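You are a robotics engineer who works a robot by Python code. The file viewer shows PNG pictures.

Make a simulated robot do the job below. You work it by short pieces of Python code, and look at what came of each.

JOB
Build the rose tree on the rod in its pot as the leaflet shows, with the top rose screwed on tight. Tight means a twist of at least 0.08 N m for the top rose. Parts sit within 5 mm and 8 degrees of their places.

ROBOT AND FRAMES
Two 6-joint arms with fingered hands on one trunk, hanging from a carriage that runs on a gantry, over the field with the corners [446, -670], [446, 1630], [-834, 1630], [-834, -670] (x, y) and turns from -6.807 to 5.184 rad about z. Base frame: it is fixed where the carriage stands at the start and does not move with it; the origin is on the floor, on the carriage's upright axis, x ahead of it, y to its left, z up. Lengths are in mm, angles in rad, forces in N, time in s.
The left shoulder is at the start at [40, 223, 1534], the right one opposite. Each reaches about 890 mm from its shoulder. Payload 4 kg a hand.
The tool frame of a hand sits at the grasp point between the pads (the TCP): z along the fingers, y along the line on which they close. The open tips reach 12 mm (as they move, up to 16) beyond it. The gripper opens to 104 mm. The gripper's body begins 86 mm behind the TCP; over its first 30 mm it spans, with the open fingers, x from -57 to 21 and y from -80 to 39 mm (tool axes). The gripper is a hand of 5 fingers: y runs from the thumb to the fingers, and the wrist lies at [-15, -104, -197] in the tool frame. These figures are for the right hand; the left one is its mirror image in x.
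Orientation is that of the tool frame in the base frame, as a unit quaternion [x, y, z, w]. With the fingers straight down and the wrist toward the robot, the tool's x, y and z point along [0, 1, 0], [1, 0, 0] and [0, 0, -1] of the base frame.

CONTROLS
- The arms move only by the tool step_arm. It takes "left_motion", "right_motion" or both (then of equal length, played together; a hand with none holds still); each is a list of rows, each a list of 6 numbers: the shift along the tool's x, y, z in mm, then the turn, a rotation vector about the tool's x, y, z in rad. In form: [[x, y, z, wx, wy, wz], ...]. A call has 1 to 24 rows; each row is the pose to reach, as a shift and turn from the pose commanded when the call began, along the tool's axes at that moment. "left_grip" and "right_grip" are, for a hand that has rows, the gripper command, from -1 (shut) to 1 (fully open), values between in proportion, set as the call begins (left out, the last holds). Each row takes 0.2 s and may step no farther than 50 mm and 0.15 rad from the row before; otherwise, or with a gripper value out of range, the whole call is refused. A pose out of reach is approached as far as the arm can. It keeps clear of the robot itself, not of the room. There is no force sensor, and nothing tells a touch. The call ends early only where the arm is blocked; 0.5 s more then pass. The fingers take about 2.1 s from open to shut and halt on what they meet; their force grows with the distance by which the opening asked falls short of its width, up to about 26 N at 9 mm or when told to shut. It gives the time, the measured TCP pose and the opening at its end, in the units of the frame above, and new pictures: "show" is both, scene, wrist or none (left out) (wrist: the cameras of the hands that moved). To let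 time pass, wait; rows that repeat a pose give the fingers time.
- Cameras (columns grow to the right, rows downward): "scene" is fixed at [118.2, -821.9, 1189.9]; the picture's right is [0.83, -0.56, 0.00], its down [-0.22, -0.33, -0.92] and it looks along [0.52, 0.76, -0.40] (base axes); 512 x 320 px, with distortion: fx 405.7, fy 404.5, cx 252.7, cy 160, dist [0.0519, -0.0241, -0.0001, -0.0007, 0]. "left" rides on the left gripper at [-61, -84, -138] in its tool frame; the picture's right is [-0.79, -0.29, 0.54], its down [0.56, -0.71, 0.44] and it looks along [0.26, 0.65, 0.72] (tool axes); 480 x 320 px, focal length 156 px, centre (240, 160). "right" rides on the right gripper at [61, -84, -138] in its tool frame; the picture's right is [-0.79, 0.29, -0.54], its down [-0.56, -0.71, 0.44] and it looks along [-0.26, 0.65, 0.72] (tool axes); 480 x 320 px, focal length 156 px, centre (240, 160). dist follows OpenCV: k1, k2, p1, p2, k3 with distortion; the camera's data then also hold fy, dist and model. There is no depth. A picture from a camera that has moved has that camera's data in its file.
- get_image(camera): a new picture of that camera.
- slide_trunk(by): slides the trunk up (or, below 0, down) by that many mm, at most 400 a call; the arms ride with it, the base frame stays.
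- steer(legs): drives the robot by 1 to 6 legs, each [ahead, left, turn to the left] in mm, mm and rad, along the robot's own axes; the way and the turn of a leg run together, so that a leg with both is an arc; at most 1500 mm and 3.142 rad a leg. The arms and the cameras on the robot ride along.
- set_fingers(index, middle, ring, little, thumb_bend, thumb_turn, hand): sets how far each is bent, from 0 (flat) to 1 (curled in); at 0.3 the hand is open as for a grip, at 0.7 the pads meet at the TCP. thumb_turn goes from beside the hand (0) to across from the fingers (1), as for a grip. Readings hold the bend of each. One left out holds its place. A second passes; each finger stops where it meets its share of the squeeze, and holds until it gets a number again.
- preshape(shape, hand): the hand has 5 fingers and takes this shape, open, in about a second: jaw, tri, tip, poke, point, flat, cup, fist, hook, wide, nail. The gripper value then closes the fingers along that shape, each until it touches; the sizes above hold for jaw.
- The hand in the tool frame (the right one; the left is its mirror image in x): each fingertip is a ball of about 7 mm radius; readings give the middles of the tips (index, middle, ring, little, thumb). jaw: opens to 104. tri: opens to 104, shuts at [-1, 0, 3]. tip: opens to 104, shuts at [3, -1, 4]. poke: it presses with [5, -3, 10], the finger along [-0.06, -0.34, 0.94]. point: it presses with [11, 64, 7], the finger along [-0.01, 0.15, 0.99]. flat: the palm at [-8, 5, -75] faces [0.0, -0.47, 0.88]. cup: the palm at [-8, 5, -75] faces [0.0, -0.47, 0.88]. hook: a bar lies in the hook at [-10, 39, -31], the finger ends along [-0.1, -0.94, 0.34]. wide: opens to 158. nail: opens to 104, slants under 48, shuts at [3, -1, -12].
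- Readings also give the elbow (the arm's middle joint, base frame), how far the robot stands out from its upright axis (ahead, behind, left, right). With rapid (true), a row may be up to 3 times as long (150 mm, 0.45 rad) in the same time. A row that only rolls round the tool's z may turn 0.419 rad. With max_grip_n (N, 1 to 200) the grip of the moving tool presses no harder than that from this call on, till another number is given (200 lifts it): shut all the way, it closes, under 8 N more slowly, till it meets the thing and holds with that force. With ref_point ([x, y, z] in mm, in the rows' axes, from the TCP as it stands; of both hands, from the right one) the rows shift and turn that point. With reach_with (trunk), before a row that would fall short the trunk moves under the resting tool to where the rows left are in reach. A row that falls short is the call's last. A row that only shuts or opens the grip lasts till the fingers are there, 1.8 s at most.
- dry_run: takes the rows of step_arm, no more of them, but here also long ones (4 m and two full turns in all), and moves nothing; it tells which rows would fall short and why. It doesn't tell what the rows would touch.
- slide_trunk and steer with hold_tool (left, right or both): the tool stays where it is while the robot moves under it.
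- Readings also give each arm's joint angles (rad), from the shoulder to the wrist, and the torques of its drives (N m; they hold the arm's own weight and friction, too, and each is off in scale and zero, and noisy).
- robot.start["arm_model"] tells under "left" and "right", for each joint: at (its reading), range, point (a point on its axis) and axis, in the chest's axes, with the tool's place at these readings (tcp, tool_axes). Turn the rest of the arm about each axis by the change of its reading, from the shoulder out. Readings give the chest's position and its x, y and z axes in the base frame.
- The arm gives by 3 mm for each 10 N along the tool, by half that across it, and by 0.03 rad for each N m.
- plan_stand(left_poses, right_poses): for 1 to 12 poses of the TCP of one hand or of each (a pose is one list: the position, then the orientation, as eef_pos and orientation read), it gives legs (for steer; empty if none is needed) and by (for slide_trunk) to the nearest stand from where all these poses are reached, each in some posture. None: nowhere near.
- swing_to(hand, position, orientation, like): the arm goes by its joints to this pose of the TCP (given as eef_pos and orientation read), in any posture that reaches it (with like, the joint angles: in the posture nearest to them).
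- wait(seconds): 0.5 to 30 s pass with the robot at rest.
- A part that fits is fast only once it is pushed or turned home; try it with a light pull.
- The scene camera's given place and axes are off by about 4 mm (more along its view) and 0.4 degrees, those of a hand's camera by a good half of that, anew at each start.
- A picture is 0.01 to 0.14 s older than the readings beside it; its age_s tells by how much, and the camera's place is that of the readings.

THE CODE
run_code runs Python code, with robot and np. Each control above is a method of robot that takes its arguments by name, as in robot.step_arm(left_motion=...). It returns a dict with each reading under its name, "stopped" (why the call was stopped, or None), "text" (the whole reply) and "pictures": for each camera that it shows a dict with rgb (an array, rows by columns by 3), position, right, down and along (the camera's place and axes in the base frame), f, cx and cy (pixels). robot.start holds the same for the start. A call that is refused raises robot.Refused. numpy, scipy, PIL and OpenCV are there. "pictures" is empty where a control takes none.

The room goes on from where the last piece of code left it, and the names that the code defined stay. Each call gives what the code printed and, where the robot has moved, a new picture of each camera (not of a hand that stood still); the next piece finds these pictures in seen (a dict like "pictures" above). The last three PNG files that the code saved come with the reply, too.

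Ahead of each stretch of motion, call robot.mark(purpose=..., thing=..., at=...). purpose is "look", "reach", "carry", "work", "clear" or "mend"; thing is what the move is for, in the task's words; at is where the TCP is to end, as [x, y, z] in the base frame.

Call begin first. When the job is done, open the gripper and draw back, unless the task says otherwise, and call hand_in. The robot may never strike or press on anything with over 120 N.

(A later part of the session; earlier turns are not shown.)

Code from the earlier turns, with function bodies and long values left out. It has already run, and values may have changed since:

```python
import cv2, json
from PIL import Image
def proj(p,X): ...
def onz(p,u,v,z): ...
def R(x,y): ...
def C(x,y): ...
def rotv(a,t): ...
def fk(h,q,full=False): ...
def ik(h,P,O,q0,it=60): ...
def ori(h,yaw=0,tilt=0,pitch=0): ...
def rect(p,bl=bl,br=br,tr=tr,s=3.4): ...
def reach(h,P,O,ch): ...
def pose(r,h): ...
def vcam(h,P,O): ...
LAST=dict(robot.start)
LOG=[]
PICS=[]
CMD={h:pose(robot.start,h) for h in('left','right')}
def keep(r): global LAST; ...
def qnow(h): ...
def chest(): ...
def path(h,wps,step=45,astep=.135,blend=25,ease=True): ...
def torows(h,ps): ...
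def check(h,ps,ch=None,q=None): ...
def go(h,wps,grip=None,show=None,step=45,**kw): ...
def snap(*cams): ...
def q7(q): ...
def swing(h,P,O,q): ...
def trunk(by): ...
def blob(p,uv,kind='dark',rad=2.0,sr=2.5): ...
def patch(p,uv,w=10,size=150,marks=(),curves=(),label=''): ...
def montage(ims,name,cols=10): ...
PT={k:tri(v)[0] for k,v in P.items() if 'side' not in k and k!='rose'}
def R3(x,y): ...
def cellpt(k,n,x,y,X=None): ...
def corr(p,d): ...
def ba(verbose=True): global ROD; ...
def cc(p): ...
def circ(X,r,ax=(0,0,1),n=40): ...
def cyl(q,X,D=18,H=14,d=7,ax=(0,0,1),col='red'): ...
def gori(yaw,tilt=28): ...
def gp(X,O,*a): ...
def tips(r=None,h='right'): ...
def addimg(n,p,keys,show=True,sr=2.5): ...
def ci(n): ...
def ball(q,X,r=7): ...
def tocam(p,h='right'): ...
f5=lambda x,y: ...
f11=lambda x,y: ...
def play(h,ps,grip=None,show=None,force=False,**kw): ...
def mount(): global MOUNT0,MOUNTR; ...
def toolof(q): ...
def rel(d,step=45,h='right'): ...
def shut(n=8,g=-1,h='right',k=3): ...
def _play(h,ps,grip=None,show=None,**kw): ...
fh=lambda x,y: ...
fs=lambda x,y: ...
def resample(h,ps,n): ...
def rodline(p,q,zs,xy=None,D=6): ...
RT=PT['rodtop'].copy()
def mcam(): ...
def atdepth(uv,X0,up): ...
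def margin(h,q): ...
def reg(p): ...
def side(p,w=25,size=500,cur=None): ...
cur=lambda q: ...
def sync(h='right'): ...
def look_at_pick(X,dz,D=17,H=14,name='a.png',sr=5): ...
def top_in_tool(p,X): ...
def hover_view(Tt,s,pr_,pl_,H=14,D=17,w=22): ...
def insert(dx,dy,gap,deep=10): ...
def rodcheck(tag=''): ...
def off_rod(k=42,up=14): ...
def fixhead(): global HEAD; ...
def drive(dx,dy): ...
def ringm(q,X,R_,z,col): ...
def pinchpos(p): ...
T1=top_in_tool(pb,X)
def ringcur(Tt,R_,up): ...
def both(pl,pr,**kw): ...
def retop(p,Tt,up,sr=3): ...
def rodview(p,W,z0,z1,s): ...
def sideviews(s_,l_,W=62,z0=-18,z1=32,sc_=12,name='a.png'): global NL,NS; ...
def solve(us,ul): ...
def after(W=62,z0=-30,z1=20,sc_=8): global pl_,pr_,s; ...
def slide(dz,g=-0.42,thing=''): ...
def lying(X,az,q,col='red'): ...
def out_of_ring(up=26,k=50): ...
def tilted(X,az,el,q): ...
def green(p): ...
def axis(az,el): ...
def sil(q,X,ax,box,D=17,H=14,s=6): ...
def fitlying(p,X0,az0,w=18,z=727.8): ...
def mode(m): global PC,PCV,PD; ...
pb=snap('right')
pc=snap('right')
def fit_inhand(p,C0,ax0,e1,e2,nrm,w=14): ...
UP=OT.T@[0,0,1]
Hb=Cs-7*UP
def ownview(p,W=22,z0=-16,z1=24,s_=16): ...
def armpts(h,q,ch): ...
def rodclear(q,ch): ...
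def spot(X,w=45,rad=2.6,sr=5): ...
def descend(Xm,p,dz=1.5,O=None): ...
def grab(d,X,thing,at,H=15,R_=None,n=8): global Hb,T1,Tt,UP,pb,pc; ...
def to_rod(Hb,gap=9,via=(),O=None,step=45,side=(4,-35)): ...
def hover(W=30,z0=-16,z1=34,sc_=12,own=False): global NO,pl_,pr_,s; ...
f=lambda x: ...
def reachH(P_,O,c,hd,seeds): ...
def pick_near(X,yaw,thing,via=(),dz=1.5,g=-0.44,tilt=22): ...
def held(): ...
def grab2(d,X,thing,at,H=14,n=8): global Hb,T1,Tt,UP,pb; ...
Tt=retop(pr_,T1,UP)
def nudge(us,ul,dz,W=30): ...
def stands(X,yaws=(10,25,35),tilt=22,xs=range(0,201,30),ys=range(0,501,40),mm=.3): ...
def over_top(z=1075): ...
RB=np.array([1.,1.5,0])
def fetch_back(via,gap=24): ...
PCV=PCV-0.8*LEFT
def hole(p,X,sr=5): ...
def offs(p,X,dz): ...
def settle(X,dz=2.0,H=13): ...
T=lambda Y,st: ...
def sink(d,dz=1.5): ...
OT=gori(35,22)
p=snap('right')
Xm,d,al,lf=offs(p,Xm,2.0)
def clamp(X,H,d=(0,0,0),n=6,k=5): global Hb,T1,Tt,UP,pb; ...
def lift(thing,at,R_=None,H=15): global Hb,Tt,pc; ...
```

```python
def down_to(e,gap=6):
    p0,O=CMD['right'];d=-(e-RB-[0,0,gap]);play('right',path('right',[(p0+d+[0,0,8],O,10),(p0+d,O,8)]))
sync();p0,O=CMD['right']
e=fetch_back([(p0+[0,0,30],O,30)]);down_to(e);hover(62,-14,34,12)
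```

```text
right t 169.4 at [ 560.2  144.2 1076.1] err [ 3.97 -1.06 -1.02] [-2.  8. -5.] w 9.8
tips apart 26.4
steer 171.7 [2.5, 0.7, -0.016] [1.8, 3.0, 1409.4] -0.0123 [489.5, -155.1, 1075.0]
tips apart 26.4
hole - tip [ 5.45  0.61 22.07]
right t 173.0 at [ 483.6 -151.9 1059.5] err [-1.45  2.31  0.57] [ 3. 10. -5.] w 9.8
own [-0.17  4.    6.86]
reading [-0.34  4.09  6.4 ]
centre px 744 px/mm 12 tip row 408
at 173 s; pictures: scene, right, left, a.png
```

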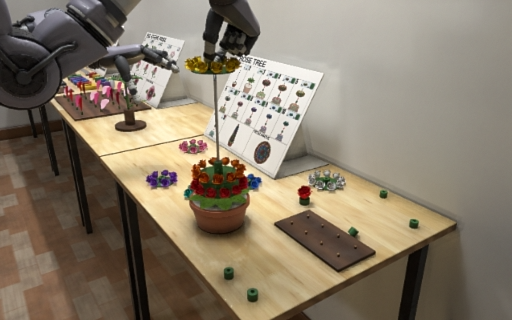

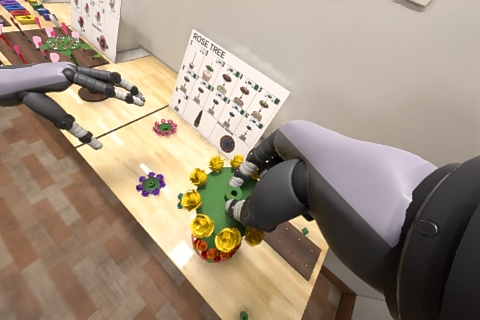

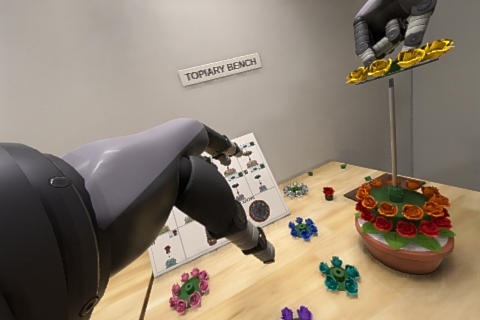

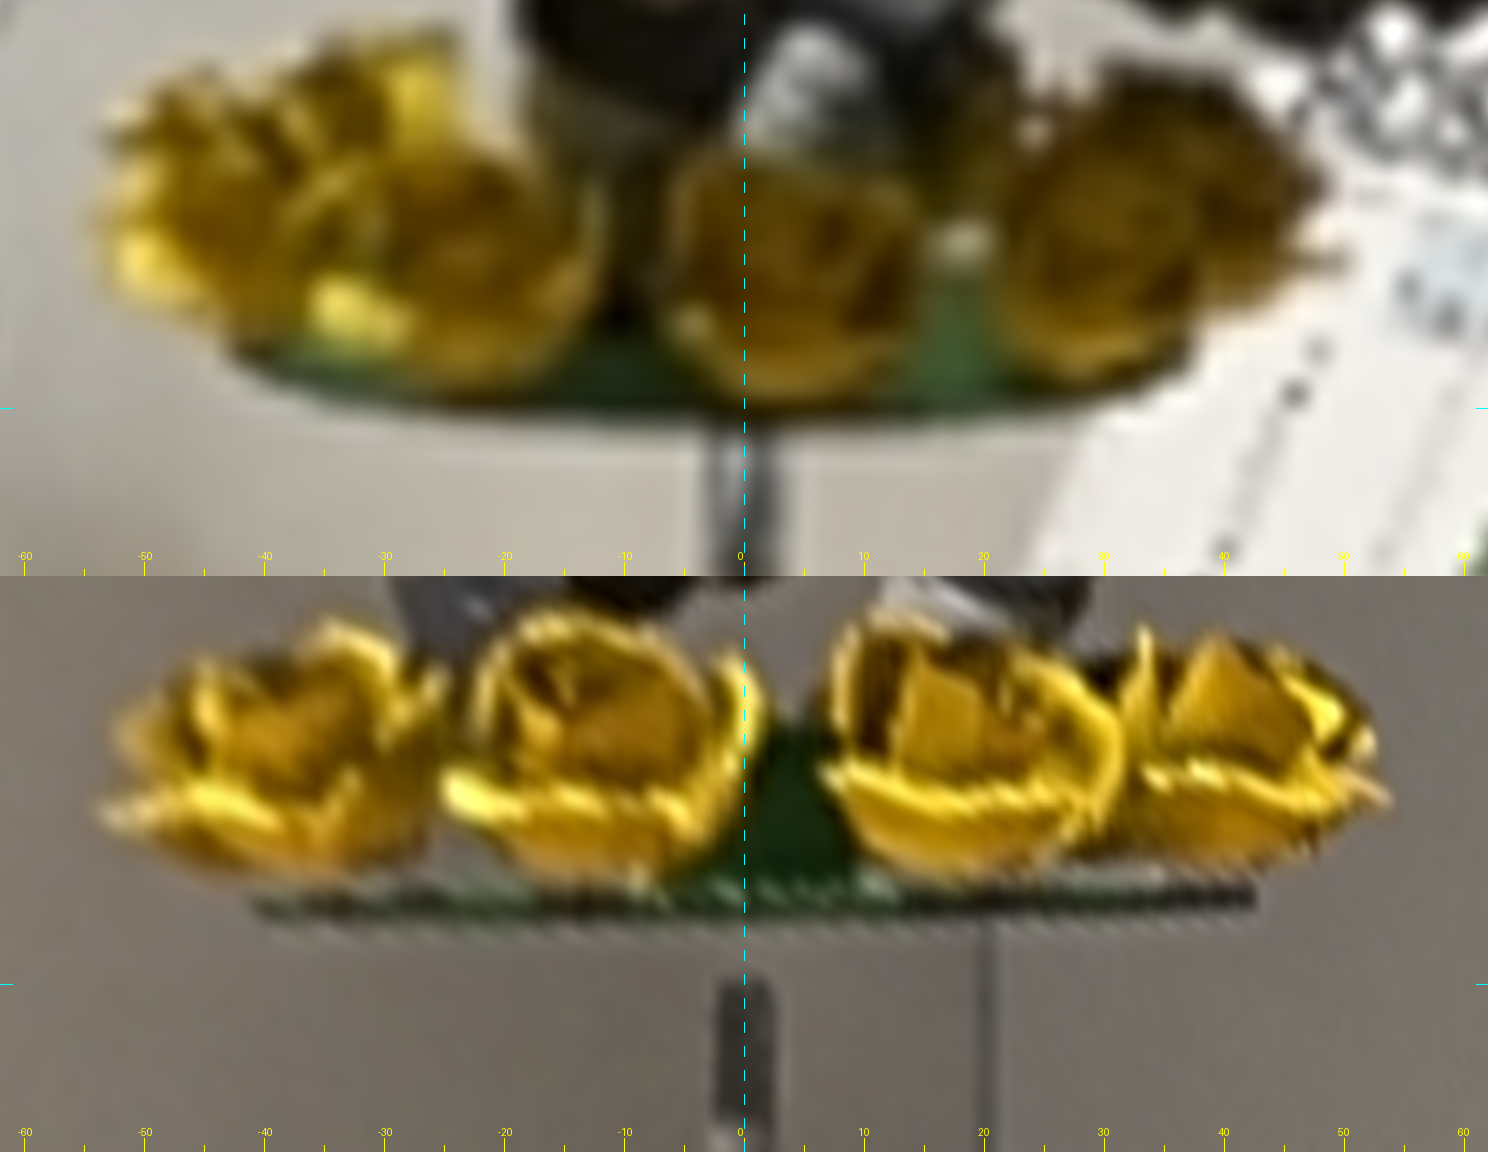

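```python
nudge(-2.4,0.9,2,62)
```

```text
[-1.93  1.48]
right t 173.6 at [ 486.3 -153.4 1057.9] err [-0.68  2.28  0.97] [-0.  9. -5.] w 9.8
own [1.59 1.88 5.11]
reading [2.37 2.55 4.79]
centre px 744 px/mm 12 tip row 408
at 174 s; pictures: scene, a.png
```

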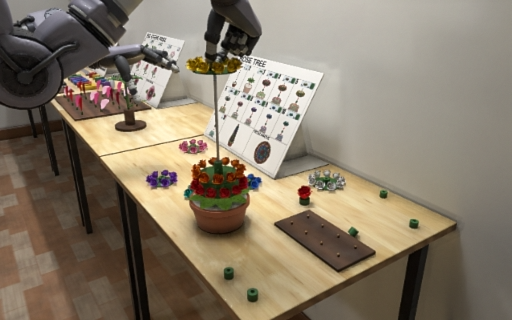

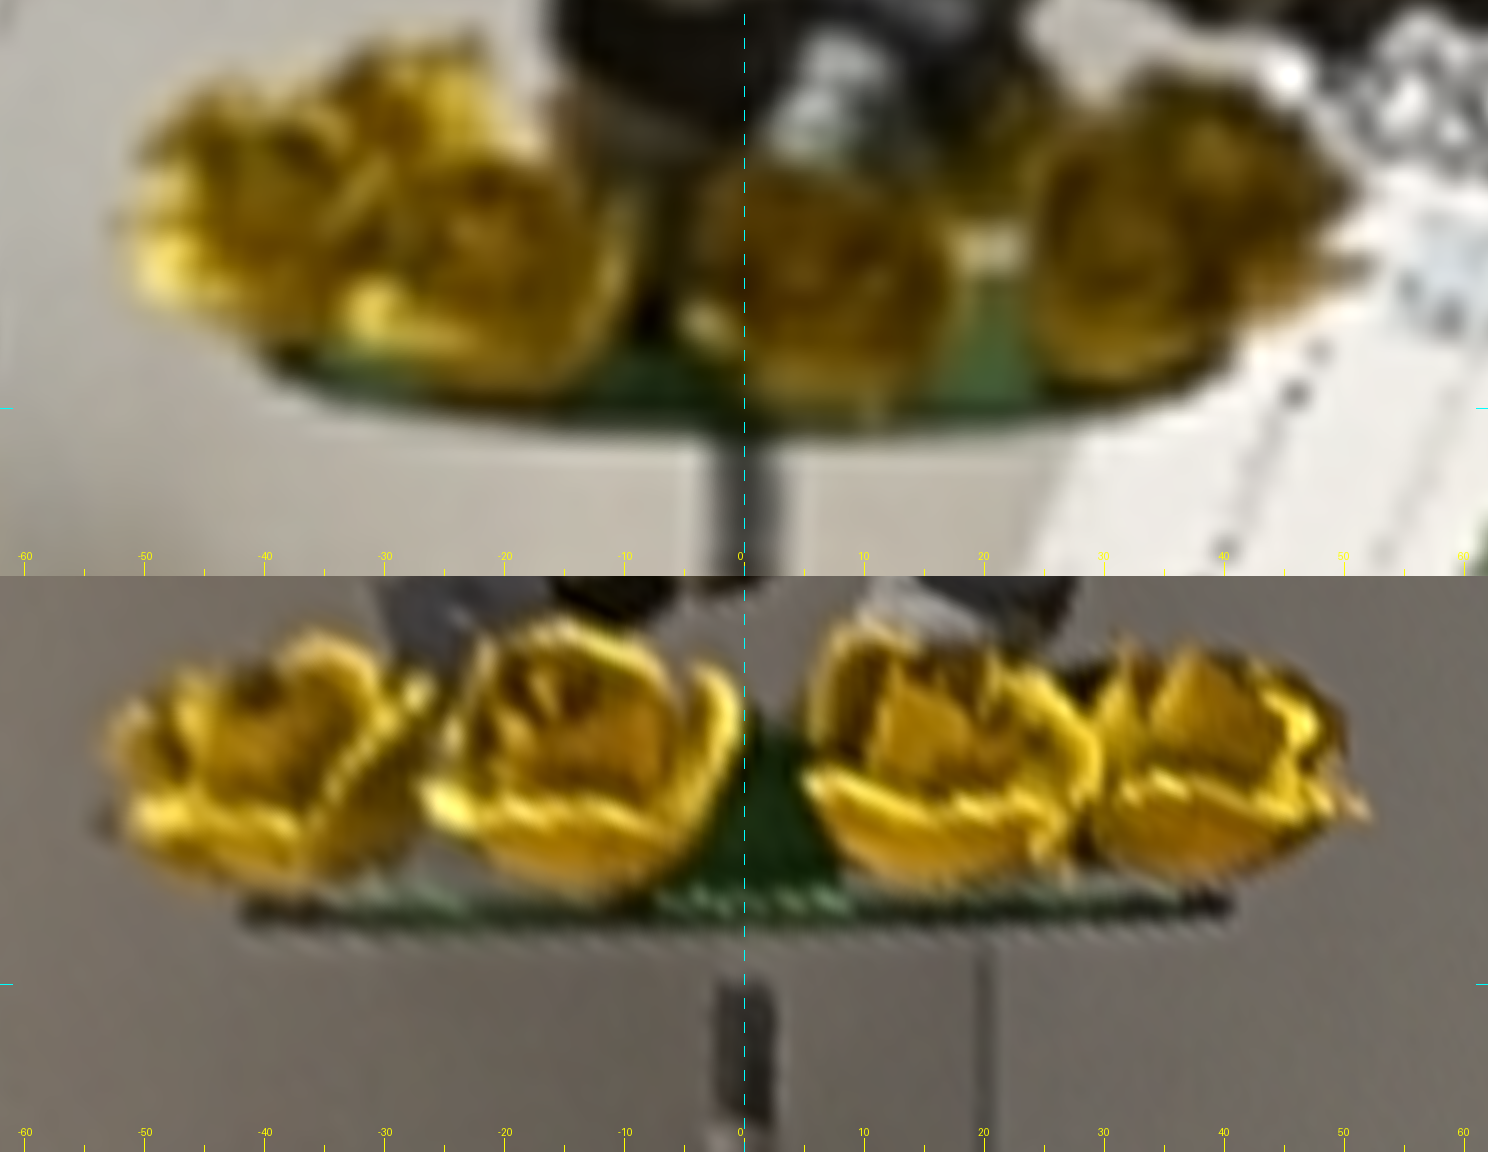

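```python
insert(-.4,-.4,4.2,12);after()
```

```text
right t 175.1 at [ 486.5 -155.6 1041.2] err [-0.08  0.48  0.47] [ 3. 10. -5.] w 9.8
[11.63, -0.42, 0.13, 6.47, -0.17, 0.49, -0.02]
centre px 496 px/mm 8 tip row 160
at 175 s; pictures: scene, right, a.png, b.png
```

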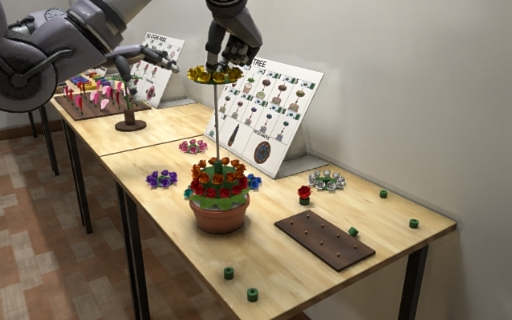

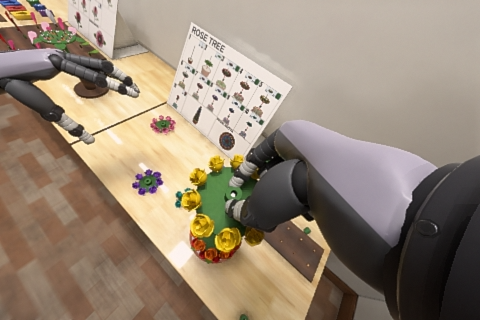

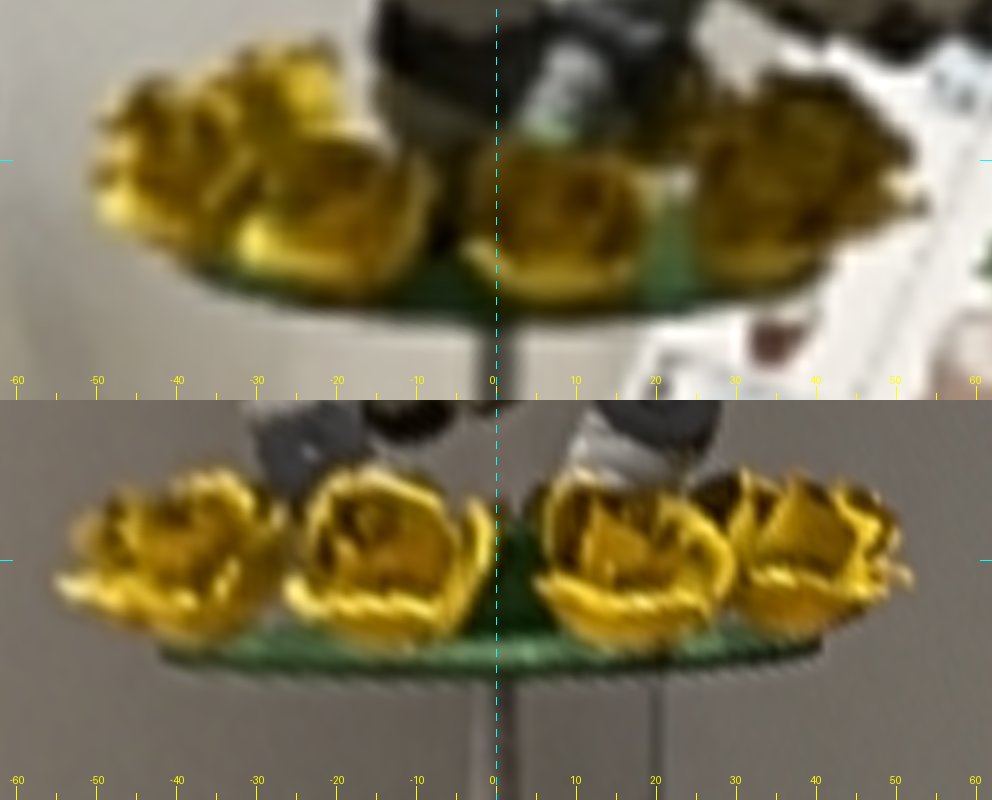

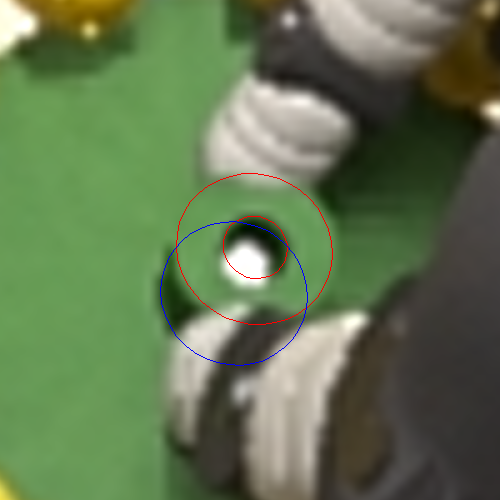

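```python
print(CMD, chest(), pose(LAST,'right'))
```

```text
{'left': (array([468.1, 112. , 973.7]), array([[ 0.37,  0.82,  0.44],
       [ 0.86, -0.12, -0.5 ],
       [-0.35,  0.56, -0.75]])), 'right': (array([ 486.58, -156.08, 1040.73]), array([[-0.32,  0.93, -0.21],
       [ 0.88,  0.37,  0.3 ],
       [ 0.35, -0.09, -0.93]]))} [   1.7    2.6 1409.4] (array([ 486.5, -155.6, 1041.2]), array([[-0.31,  0.93, -0.21],
       [ 0.88,  0.36,  0.3 ],
       [ 0.36, -0.09, -0.93]]))
at 175 s; pictures: none, as the robot has not moved
```

```python
robot.mark(purpose='carry',thing='yellow ring',at=(CMD['right'][0]-[0,0,165]).tolist())
slide(165,g=-0.57,thing='yellow ring')
```

```text
right t 176.8 at [ 484.9 -154.2  878. ] err [-1.68  1.88  2.27] [ 1. 10. -2.] w 8.0
moved [  -1.6    1.4 -163.2] [9.66, -0.2, 0.12, 7.01, -0.41, 0.15, -0.02]
right t 178.4 at [ 484.4 -154.6  878.1] err [-2.18  1.48  2.37] [ 1. 11. -4.] w 20.3
rod [-1.55, -0.4] [0.9, 1.0]
at 178 s; pictures: scene, right, a.png
```

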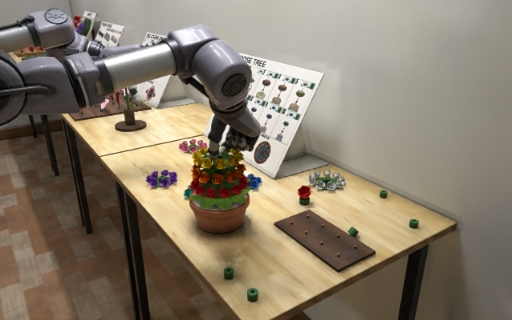

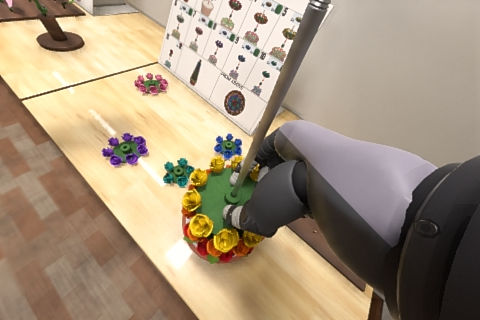

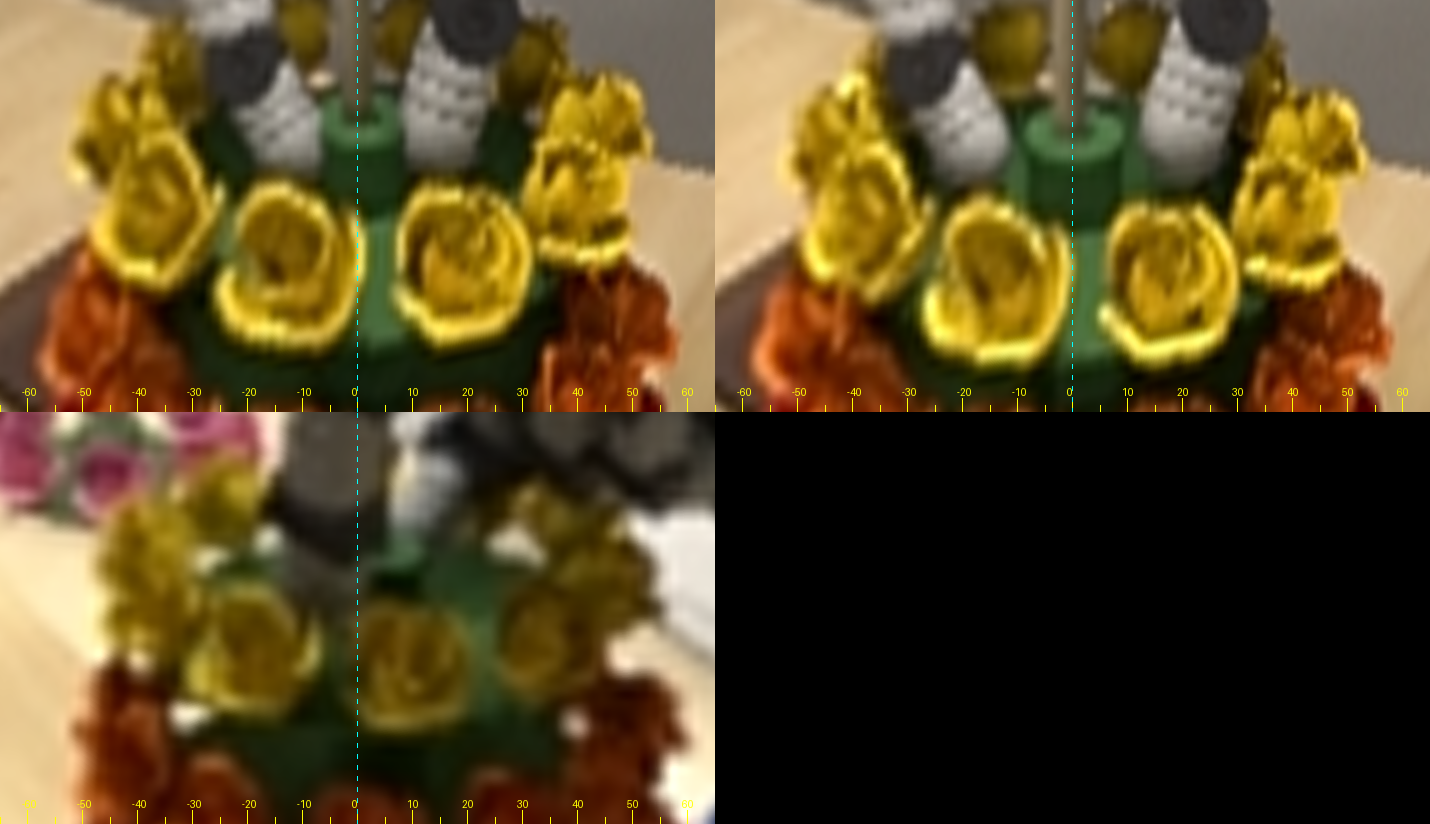

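```python
s=snap('scene');q=cc(s)
for nm in('spC2','spD2'):
    uv=proj(q,PT[nm]+[0,0,.8])[0];print(nm,uv)
montage([patch(s,proj(q,PT[nm])[0],12,400,curves=cyl(q,PT[nm]+[0,0,.8],17,14)) for nm in('spC2','spD2')],'b.png')
X=PT['spC2']+[0,0,.85];O=gori(25,22)
for y in (15,20,25,30,35): print(y,reach('right',gp(X-[0,0,2],gori(y,22))[0],gori(y,22),chest())[0])
ps=path('right',out_of_ring()+[(X+[25,0,110]-O@PCV,O,45),(X+[0,0,45]-O@PCV,O,35)]);print(len(ps),check('right',ps))
```

```text
spC2 [224.78 266.95]
spD2 [249.67 290.47]
15 0.6538667120654006
20 0.7051070467578824
25 0.7589865194803574
30 0.8140222672963193
35 0.8701380327047005
8 (0.33, 0.1, array([-0.08,  0.35,  1.46,  0.88, -0.94, -0.33]))
at 178 s; pictures: b.png
```

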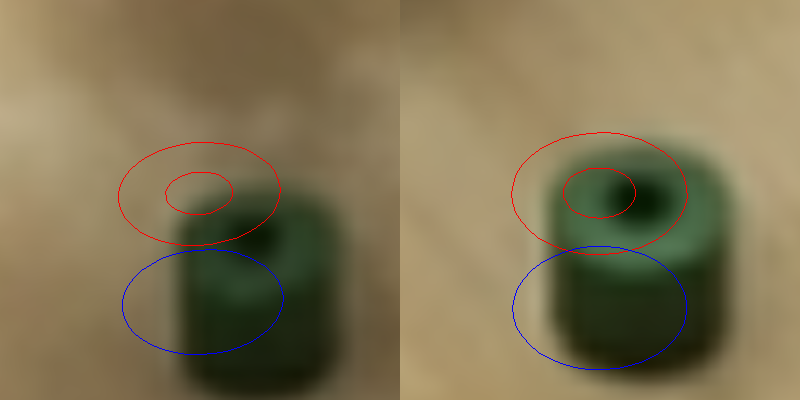

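```python
PT['spC2']=onz(q,224.78+3.1,266.95+2.2,733.35);PT['spD2']=onz(q,249.67+2.4,290.47,733.35);print(PT['spC2'],PT['spD2'])
X=PT['spC2'];O=gori(35,22)
for y in (35,): print(y,reach('right',gp(X-[0,0,2],gori(y,22))[0],gori(y,22),chest())[0])
robot.mark(purpose='reach',thing='spacer',at=X.tolist())
ps=path('right',out_of_ring()+[(X+[35,20,125]-O@PCV,O,45),(X+[0,0,35]-O@PCV,O,35)]);print(len(ps),check('right',ps))
r=play('right',ps)
p=snap('right');Xm,d,al,lf=offs(p,X,2.0);print(Xm)
patch(p,proj(cc(p),Xm)[0],25,560,curves=cyl(cc(p),Xm,17,14)).save('a.png')
```

```text
[ 404.39 -319.2   733.35] [ 409.19 -387.16  733.35]
35 0.8722286474352791
9 (0.33, 0.11, array([ 0.01,  0.37,  1.32,  1.  , -1.03, -0.58]))
right t 180.7 at [ 403.3 -319.7  774.2] err [-2.79  1.98  3.69] [  3.  10. -10.] w 19.8
  shift [  1.19  -5.21 -41.7 ] along -2.0 left -4.9
[ 401.46 -322.39  733.35]
at 181 s; pictures: scene, right, a.png
```

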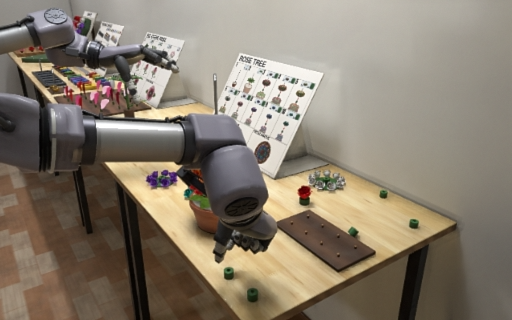

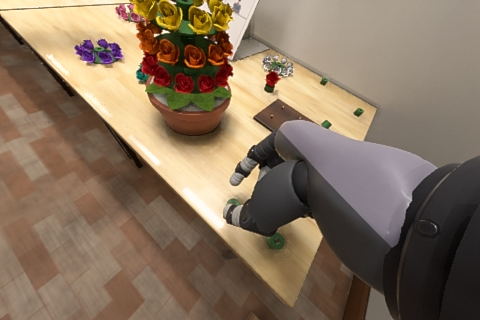

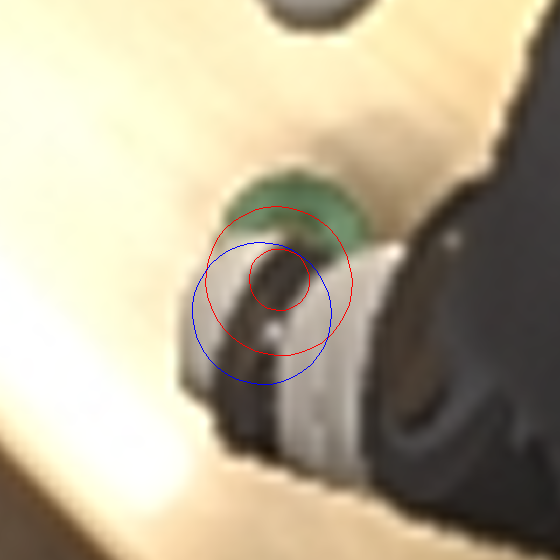

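```python
q=cc(p);uv=proj(q,Xm)[0]+[16/11.2,-35/11.2];X=onz(q,*uv,733.35);c=pinchpos(p);d=X-[0,0,2]-c;print(X,c,d)
p0,O=CMD['right']
r=play('right',path('right',[(p0+[d[0],d[1],d[2]+20],O,16),(p0+d+[0,0,7],O,9)]),grip=-0.44,max_grip_n=20)
p=snap('right');Xm,d,al,lf=offs(p,X,2.0);print(Xm)
patch(p,(232,194),32,560,curves=cyl(cc(p),Xm,17,14),marks=[(proj(mcam(),PCV)[0],'cyan')]).save('a.png')
```

```text
[ 405.76 -321.05  733.35] [ 400.28 -317.18  773.05] [  5.48  -3.86 -41.7 ]
right t 181.7 at [ 407.8 -323.9  738.3] err [-3.77  1.64  2.49] [  3.  10. -10.] w 25.0
  shift [ 0.04  1.33 -6.28] along 0.8 left 1.1
[ 405.47 -321.65  733.35]
at 182 s; pictures: scene, right, a.png
```

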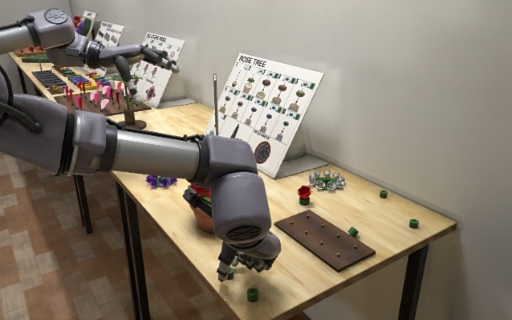

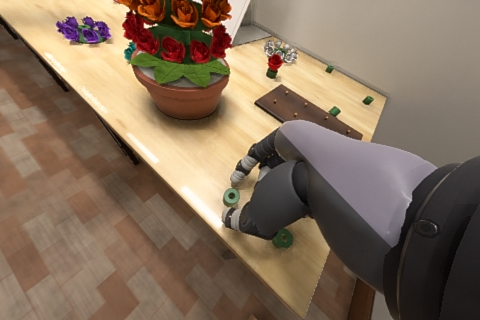

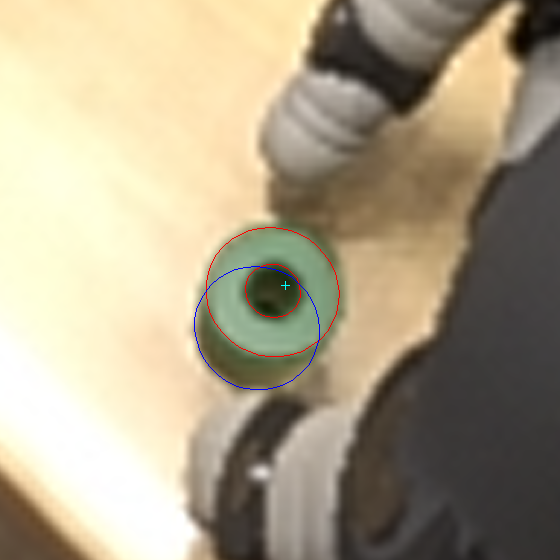

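```python
p0,O=CMD['right'];play('right',[(p0+[d[0],d[1],d[2]*.6],O),(p0+d,O)])
p=snap('right');Xm,d,al,lf=offs(p,Xm,2.0)
patch(p,(232,194),32,560,curves=cyl(cc(p),Xm,17,14),marks=[(proj(mcam(),PCV)[0],'cyan')]).save('a.png')
```

```text
right t 182.5 at [ 407.6 -322.4  732.2] err [-4.01  1.82  2.67] [  3.  10. -10.] w 25.1
  shift [-0.34 -0.84  0.21] along -0.8 left -0.5
at 182 s; pictures: scene, right, a.png
```

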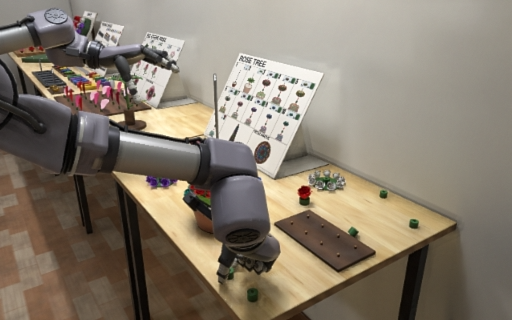

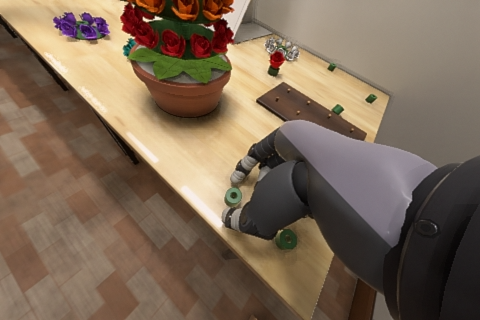

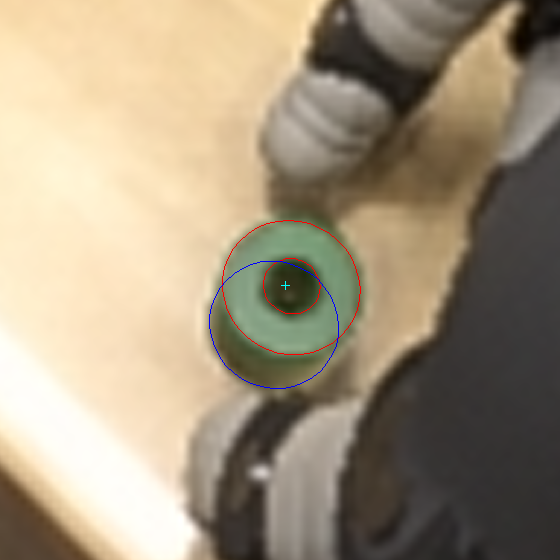

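```python
clamp(Xm,14);held()
```

```text
right t 184.2 at [ 407.3 -322.4  732. ] err [-4.31  1.82  2.47] [ 1. 11. -9.] w 8.2
[ 5.6 11.4  4.9] [ -0.7 -15.1   3.7]
  shift [ 1.07 -0.27  0.41] along 0.7 left -0.8
top in tool [2.25 0.2  0.56]
tips apart 27.3
at 184 s; pictures: scene, right, a.png
```

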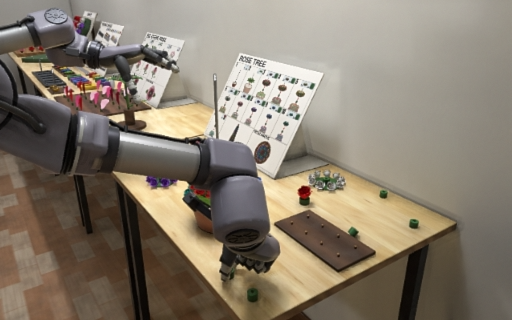

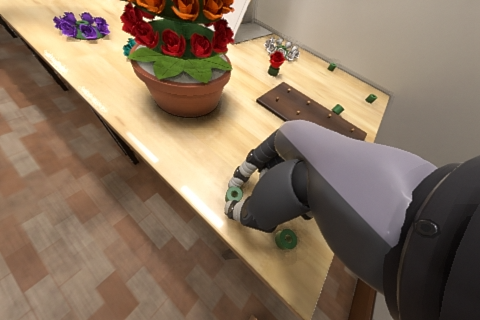

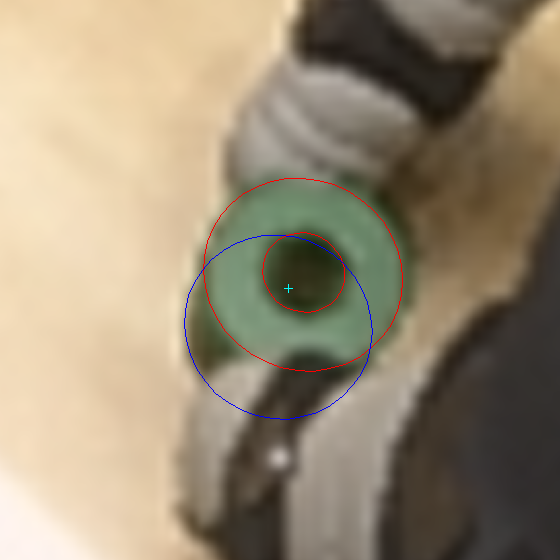

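```python
robot.mark(purpose='carry',thing='spacer',at=(RT+[0,0,20]).tolist())
p0,O=CMD['right']
ps=to_rod(Hb,gap=6,via=[(p0+[0,0,6],O,6),(p0+[0,0,26],O,20),(np.array([450,-245,980.]),OT,45)]);print(len(ps),check('right',ps))
r=play('right',ps);held();pc=snap('right');Tt=retop(pc,T1,UP);Hb=Tt-14*UP;print(Tt-T1)
hover(30,-16,34,12)
```

```text
13 (0.16, 0.2, array([ 0.27, -0.05,  2.02,  0.45, -1.82, -0.02]))
right t 187.4 at [ 484.7 -152.3 1058.6] err [-0.37  1.41  0.35] [ 2. 10. -2.] w 10.2
tips apart 26.8
[-0.2   0.92 -0.16]
own [1.92 2.12 6.41]
reading [1.45 3.04 6.35]
centre px 360 px/mm 12 tip row 408
at 187 s; pictures: scene, right, a.png
```

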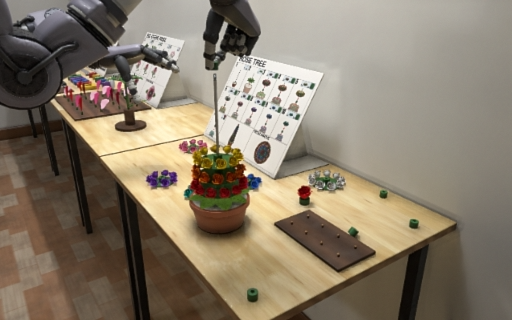

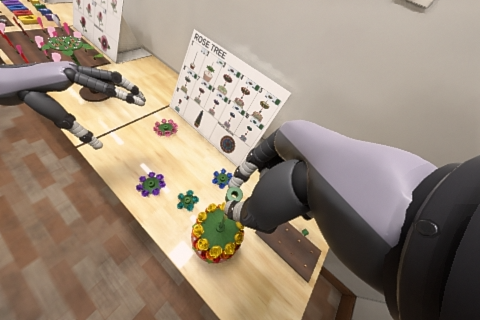

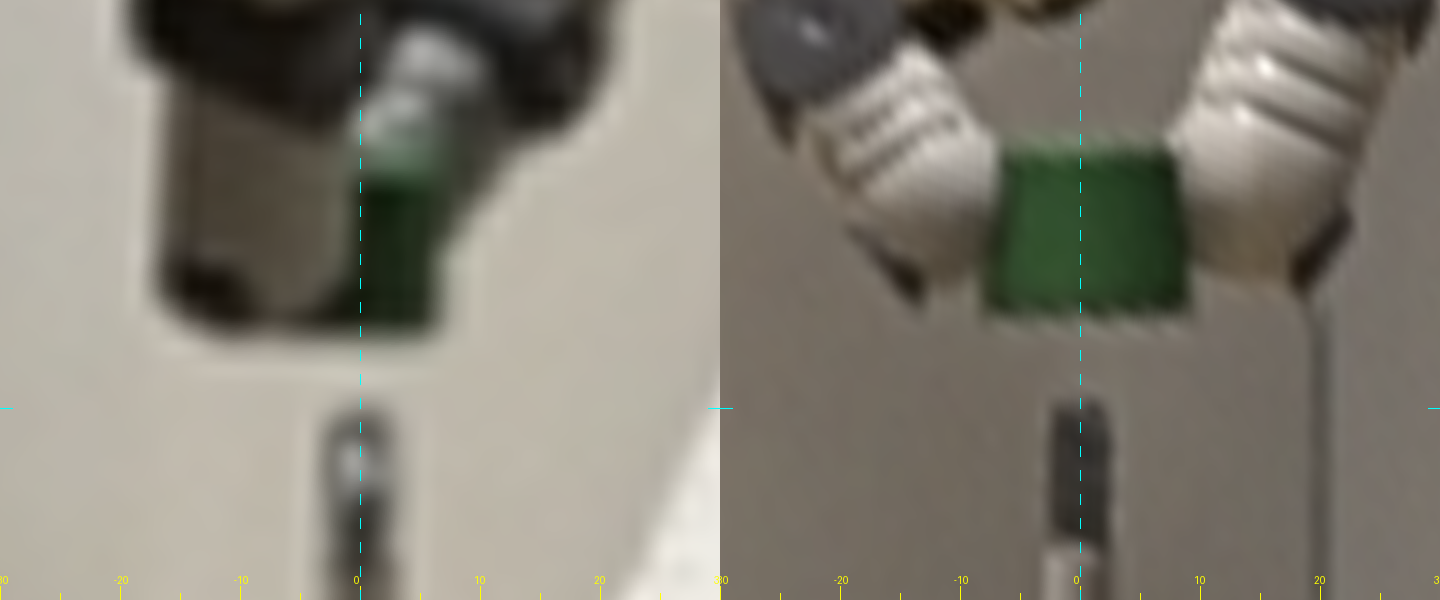

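```python
e=solve(-1.65,.5);print(e)
insert(-e[0],-e[1],6.8,deep=11);after(30,-24,20,12)
```

```text
[-1.26  1.13]
right t 188.9 at [ 486.  -155.3 1040.8] err [-0.33 -0.46  0.35] [ 2. 10. -2.] w 10.2
[11.67, -0.27, 0.01, 6.94, 0.0, 0.56, 0.02]
centre px 360 px/mm 12 tip row 240
at 189 s; pictures: scene, right, a.png, b.png
```

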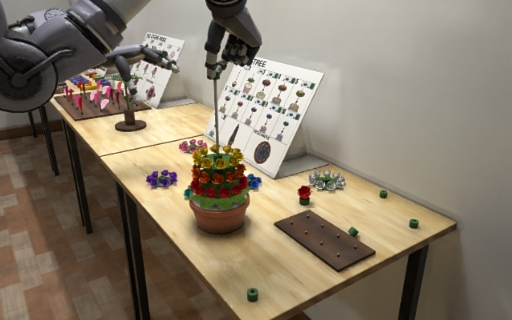

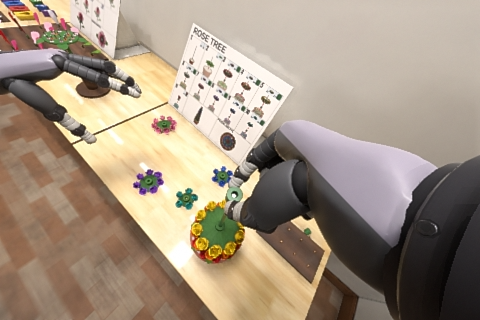

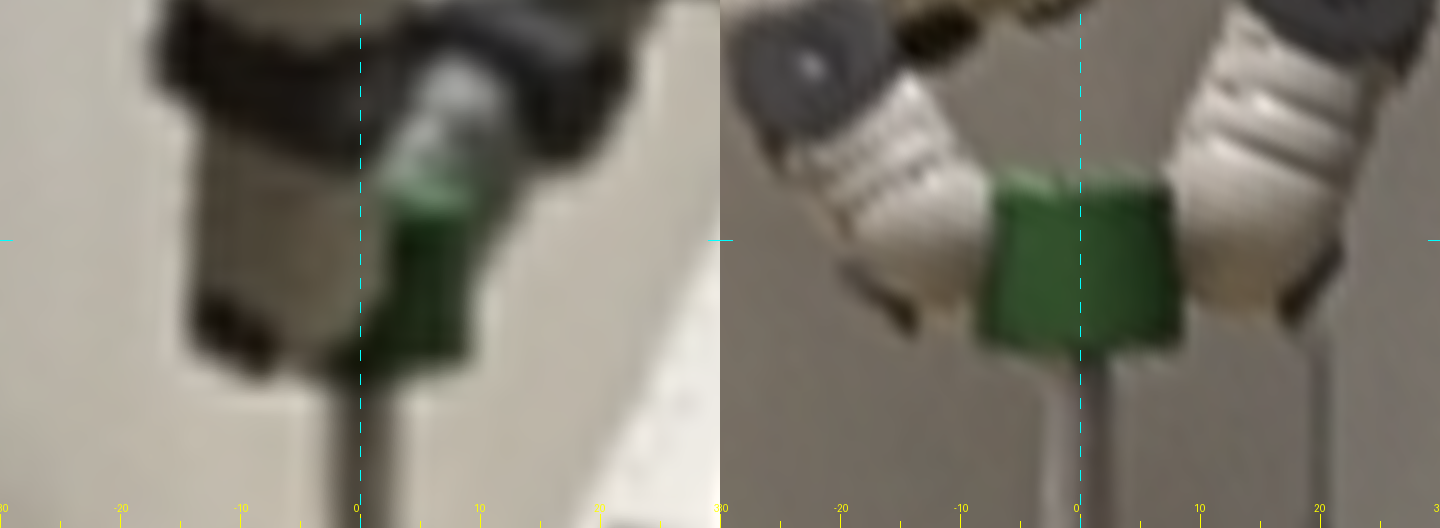

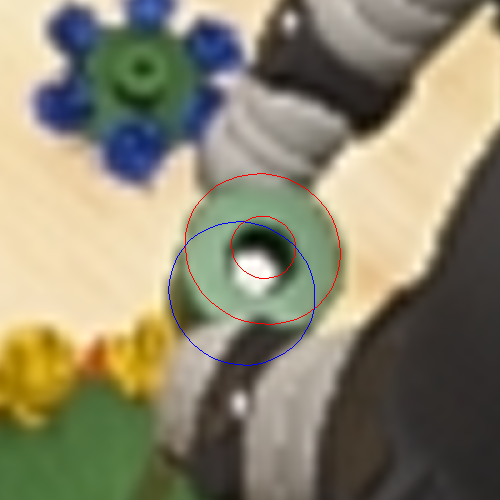

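```python
robot.mark(purpose='carry',thing='spacer',at=(CMD['right'][0]-[0,0,153]).tolist())
slide(153,g=-0.46,thing='spacer')
```

```text
right t 190.5 at [ 484.1 -153.2  888.5] err [-2.23  1.64  1.05] [4. 8. 0.] w 9.9
moved [  -1.9    2.1 -152.3] [7.75, -0.44, 0.12, 5.95, -0.44, -0.27, -0.08]
right t 192.1 at [ 481.6 -153.5  887.2] err [-4.73  1.34 -0.25] [ 0. 11. -2.] w 30.7
rod [-2.5, 2.45] [0.1, 0.35]
at 192 s; pictures: scene, right, a.png
```

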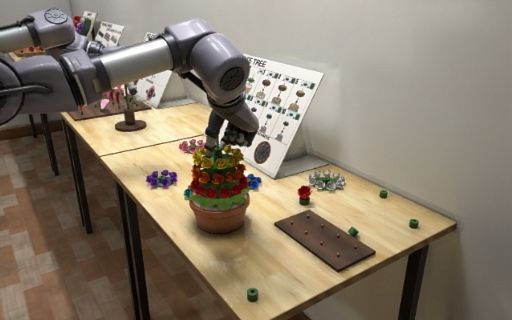

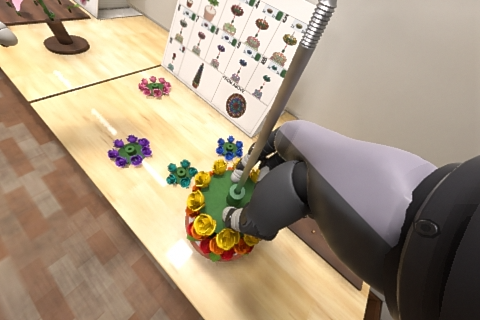

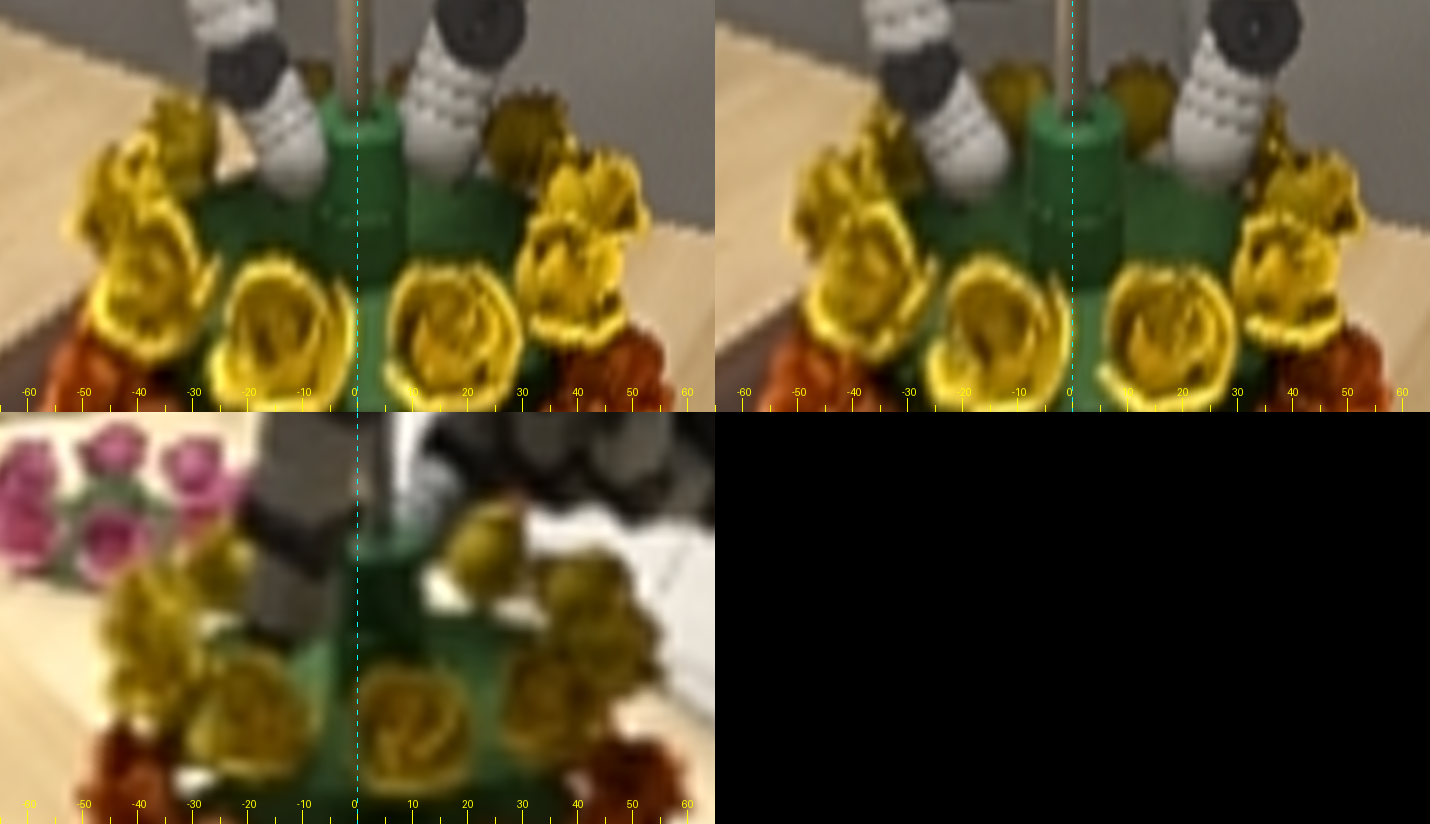

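```python
def topview(p,X,W=60,sc=5,z=730):
    q=cc(p);n=int(2*W*sc);g=(np.arange(n)+.5)/sc-W
    # picture: up = +x, left = +y
    XX,YY=np.meshgrid(-g,-g,indexing='ij');P3=np.c_[X[0]+XX.ravel(),X[1]+YY.ravel(),np.full(n*n,z)]
    uv=proj(q,P3).astype(np.float32).reshape(n,n,2)
    return Image.fromarray(cv2.remap(p['rgb'],uv[...,0],uv[...,1],cv2.INTER_CUBIC))
def best(X,k=8,cams=('right','left')):
    c=[]
    for i,p in enumerate(PICS):
        if p['cam'] not in cams: continue
        try: q=cc(p)
        except Exception: continue
        v=np.array(X)-np.array(q['position'])
        if v@np.array(q['along'])<.4*np.linalg.norm(v): continue
        uv=proj(q,X)[0]
        if not(20<uv[0]<460 and 20<uv[1]<300): continue
        if p['cam']=='right' and uv[0]>215 and uv[1]>120: continue
        c.append((round(float(np.linalg.norm(v)**2/abs(v[2]))),i,uv.round().tolist()))
    return sorted(c)[:k]
print(len(PICS));b=best(PT['white'],14);print(b)
montage([topview(PICS[i],PT['white'],60,3) for _,i,_ in b[:12]],'a.png',4)
rows=[]
for r in LOG:
    t=np.array(r['right_fingertips']);rows.append((round(float(np.linalg.norm(t[0]-t[4]))),r['time'],t[0].tolist(),t[4].tolist(),t[1].tolist()))
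seen_=set()
for x in sorted(rows):
    if x[0]>36 and (x[0],round(x[4][2]/10)) not in seen_: seen_.add((x[0],round(x[4][2]/10)));print(x)
```

```text
196
[(363, 124, [102.0, 157.0]), (366, 122, [91.0, 140.0]), (368, 123, [89.0, 138.0]), (372, 120, [115.0, 164.0]), (571, 2, [285.0, 153.0]), (735, 116, [379.0, 103.0]), (736, 113, [382.0, 108.0]), (739, 110, [382.0, 111.0]), (752, 121, [347.0, 222.0]), (1143, 4, [412.0, 158.0]), (1163, 28, [116.0, 81.0]), (1164, 30, [116.0, 81.0]), (1176, 9, [150.0, 91.0]), (1178, 138, [215.0, 57.0])]
(37, 180.7, [6.2, 17.4, 5.2], [0.5, -19.2, 3.6], [-9.8, -4.4, -47.9])
(38, 164.0, [7.1, 17.7, 3.7], [0.4, -19.7, 1.9], [-10.1, -4.1, -46.2])
(42, 151.3, [6.9, 20.1, 4.0], [-0.1, -21.6, 2.0], [-9.7, -3.7, -47.1])
(43, 8.8, [7.0, 19.7, 3.7], [1.0, -23.3, 4.2], [-9.5, -2.6, -47.9])
(44, 16.0, [6.6, 19.5, 3.9], [1.0, -24.1, 3.0], [-9.0, -4.0, -47.2])
(45, 21.8, [7.4, 21.6, 5.4], [-0.1, -22.7, 3.3], [-10.4, -4.5, -47.2])
(46, 34.9, [8.1, 20.6, -12.3], [0.1, -24.2, -12.8], [-9.3, -4.4, -47.0])
(47, 20.5, [6.8, 20.9, 4.6], [0.5, -26.1, 2.4], [-10.0, -4.1, -49.2])
(48, 50.1, [6.5, 22.1, 4.6], [0.5, -25.6, 3.5], [-10.2, -4.3, -47.2])
(49, 14.0, [7.5, 21.7, 3.8], [0.0, -26.5, 3.7], [-9.0, -4.0, -47.2])
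(50, 61.0, [8.6, 22.4, 4.4], [-0.4, -26.5, 3.4], [-9.4, -3.2, -46.6])
(52, 7.5, [8.4, 22.7, 4.0], [0.2, -28.3, 2.5], [-10.2, -3.0, -47.4])
(93, 28.4, [9.1, 43.4, 4.7], [0.0, -49.3, 4.7], [-9.8, -4.0, -47.3])
(98, 22.9, [10.5, 48.1, 4.4], [-0.4, -48.9, 3.3], [-10.4, -4.5, -47.2])
(106, 27.1, [10.1, 51.0, 4.4], [0.0, -54.0, 2.4], [-9.6, -2.9, -51.4])
(108, 93.8, [9.7, 50.3, 4.6], [0.1, -57.5, 1.7], [-9.8, -3.3, -47.5])
(114, 46.7, [11.8, 57.0, 2.8], [0.7, -56.3, 2.2], [-10.2, -4.3, -47.2])
(115, 31.6, [11.1, 56.1, 3.1], [-0.5, -57.9, 1.9], [-10.3, -3.7, -47.3])
(116, 6.0, [10.8, 57.2, 3.3], [-0.3, -58.6, 1.8], [-9.7, -2.7, -42.1])
(116, 25.1, [10.8, 56.9, 3.7], [0.0, -58.9, 2.0], [-10.4, -4.5, -47.2])
(117, 3.0, [10.4, 57.8, 3.6], [-0.3, -58.6, 1.8], [-9.4, 58.8, 3.7])
(118, 25.8, [10.8, 56.9, 3.7], [0.5, -60.5, 2.4], [-10.4, -4.5, -47.2])
at 192 s; pictures: a.png
```

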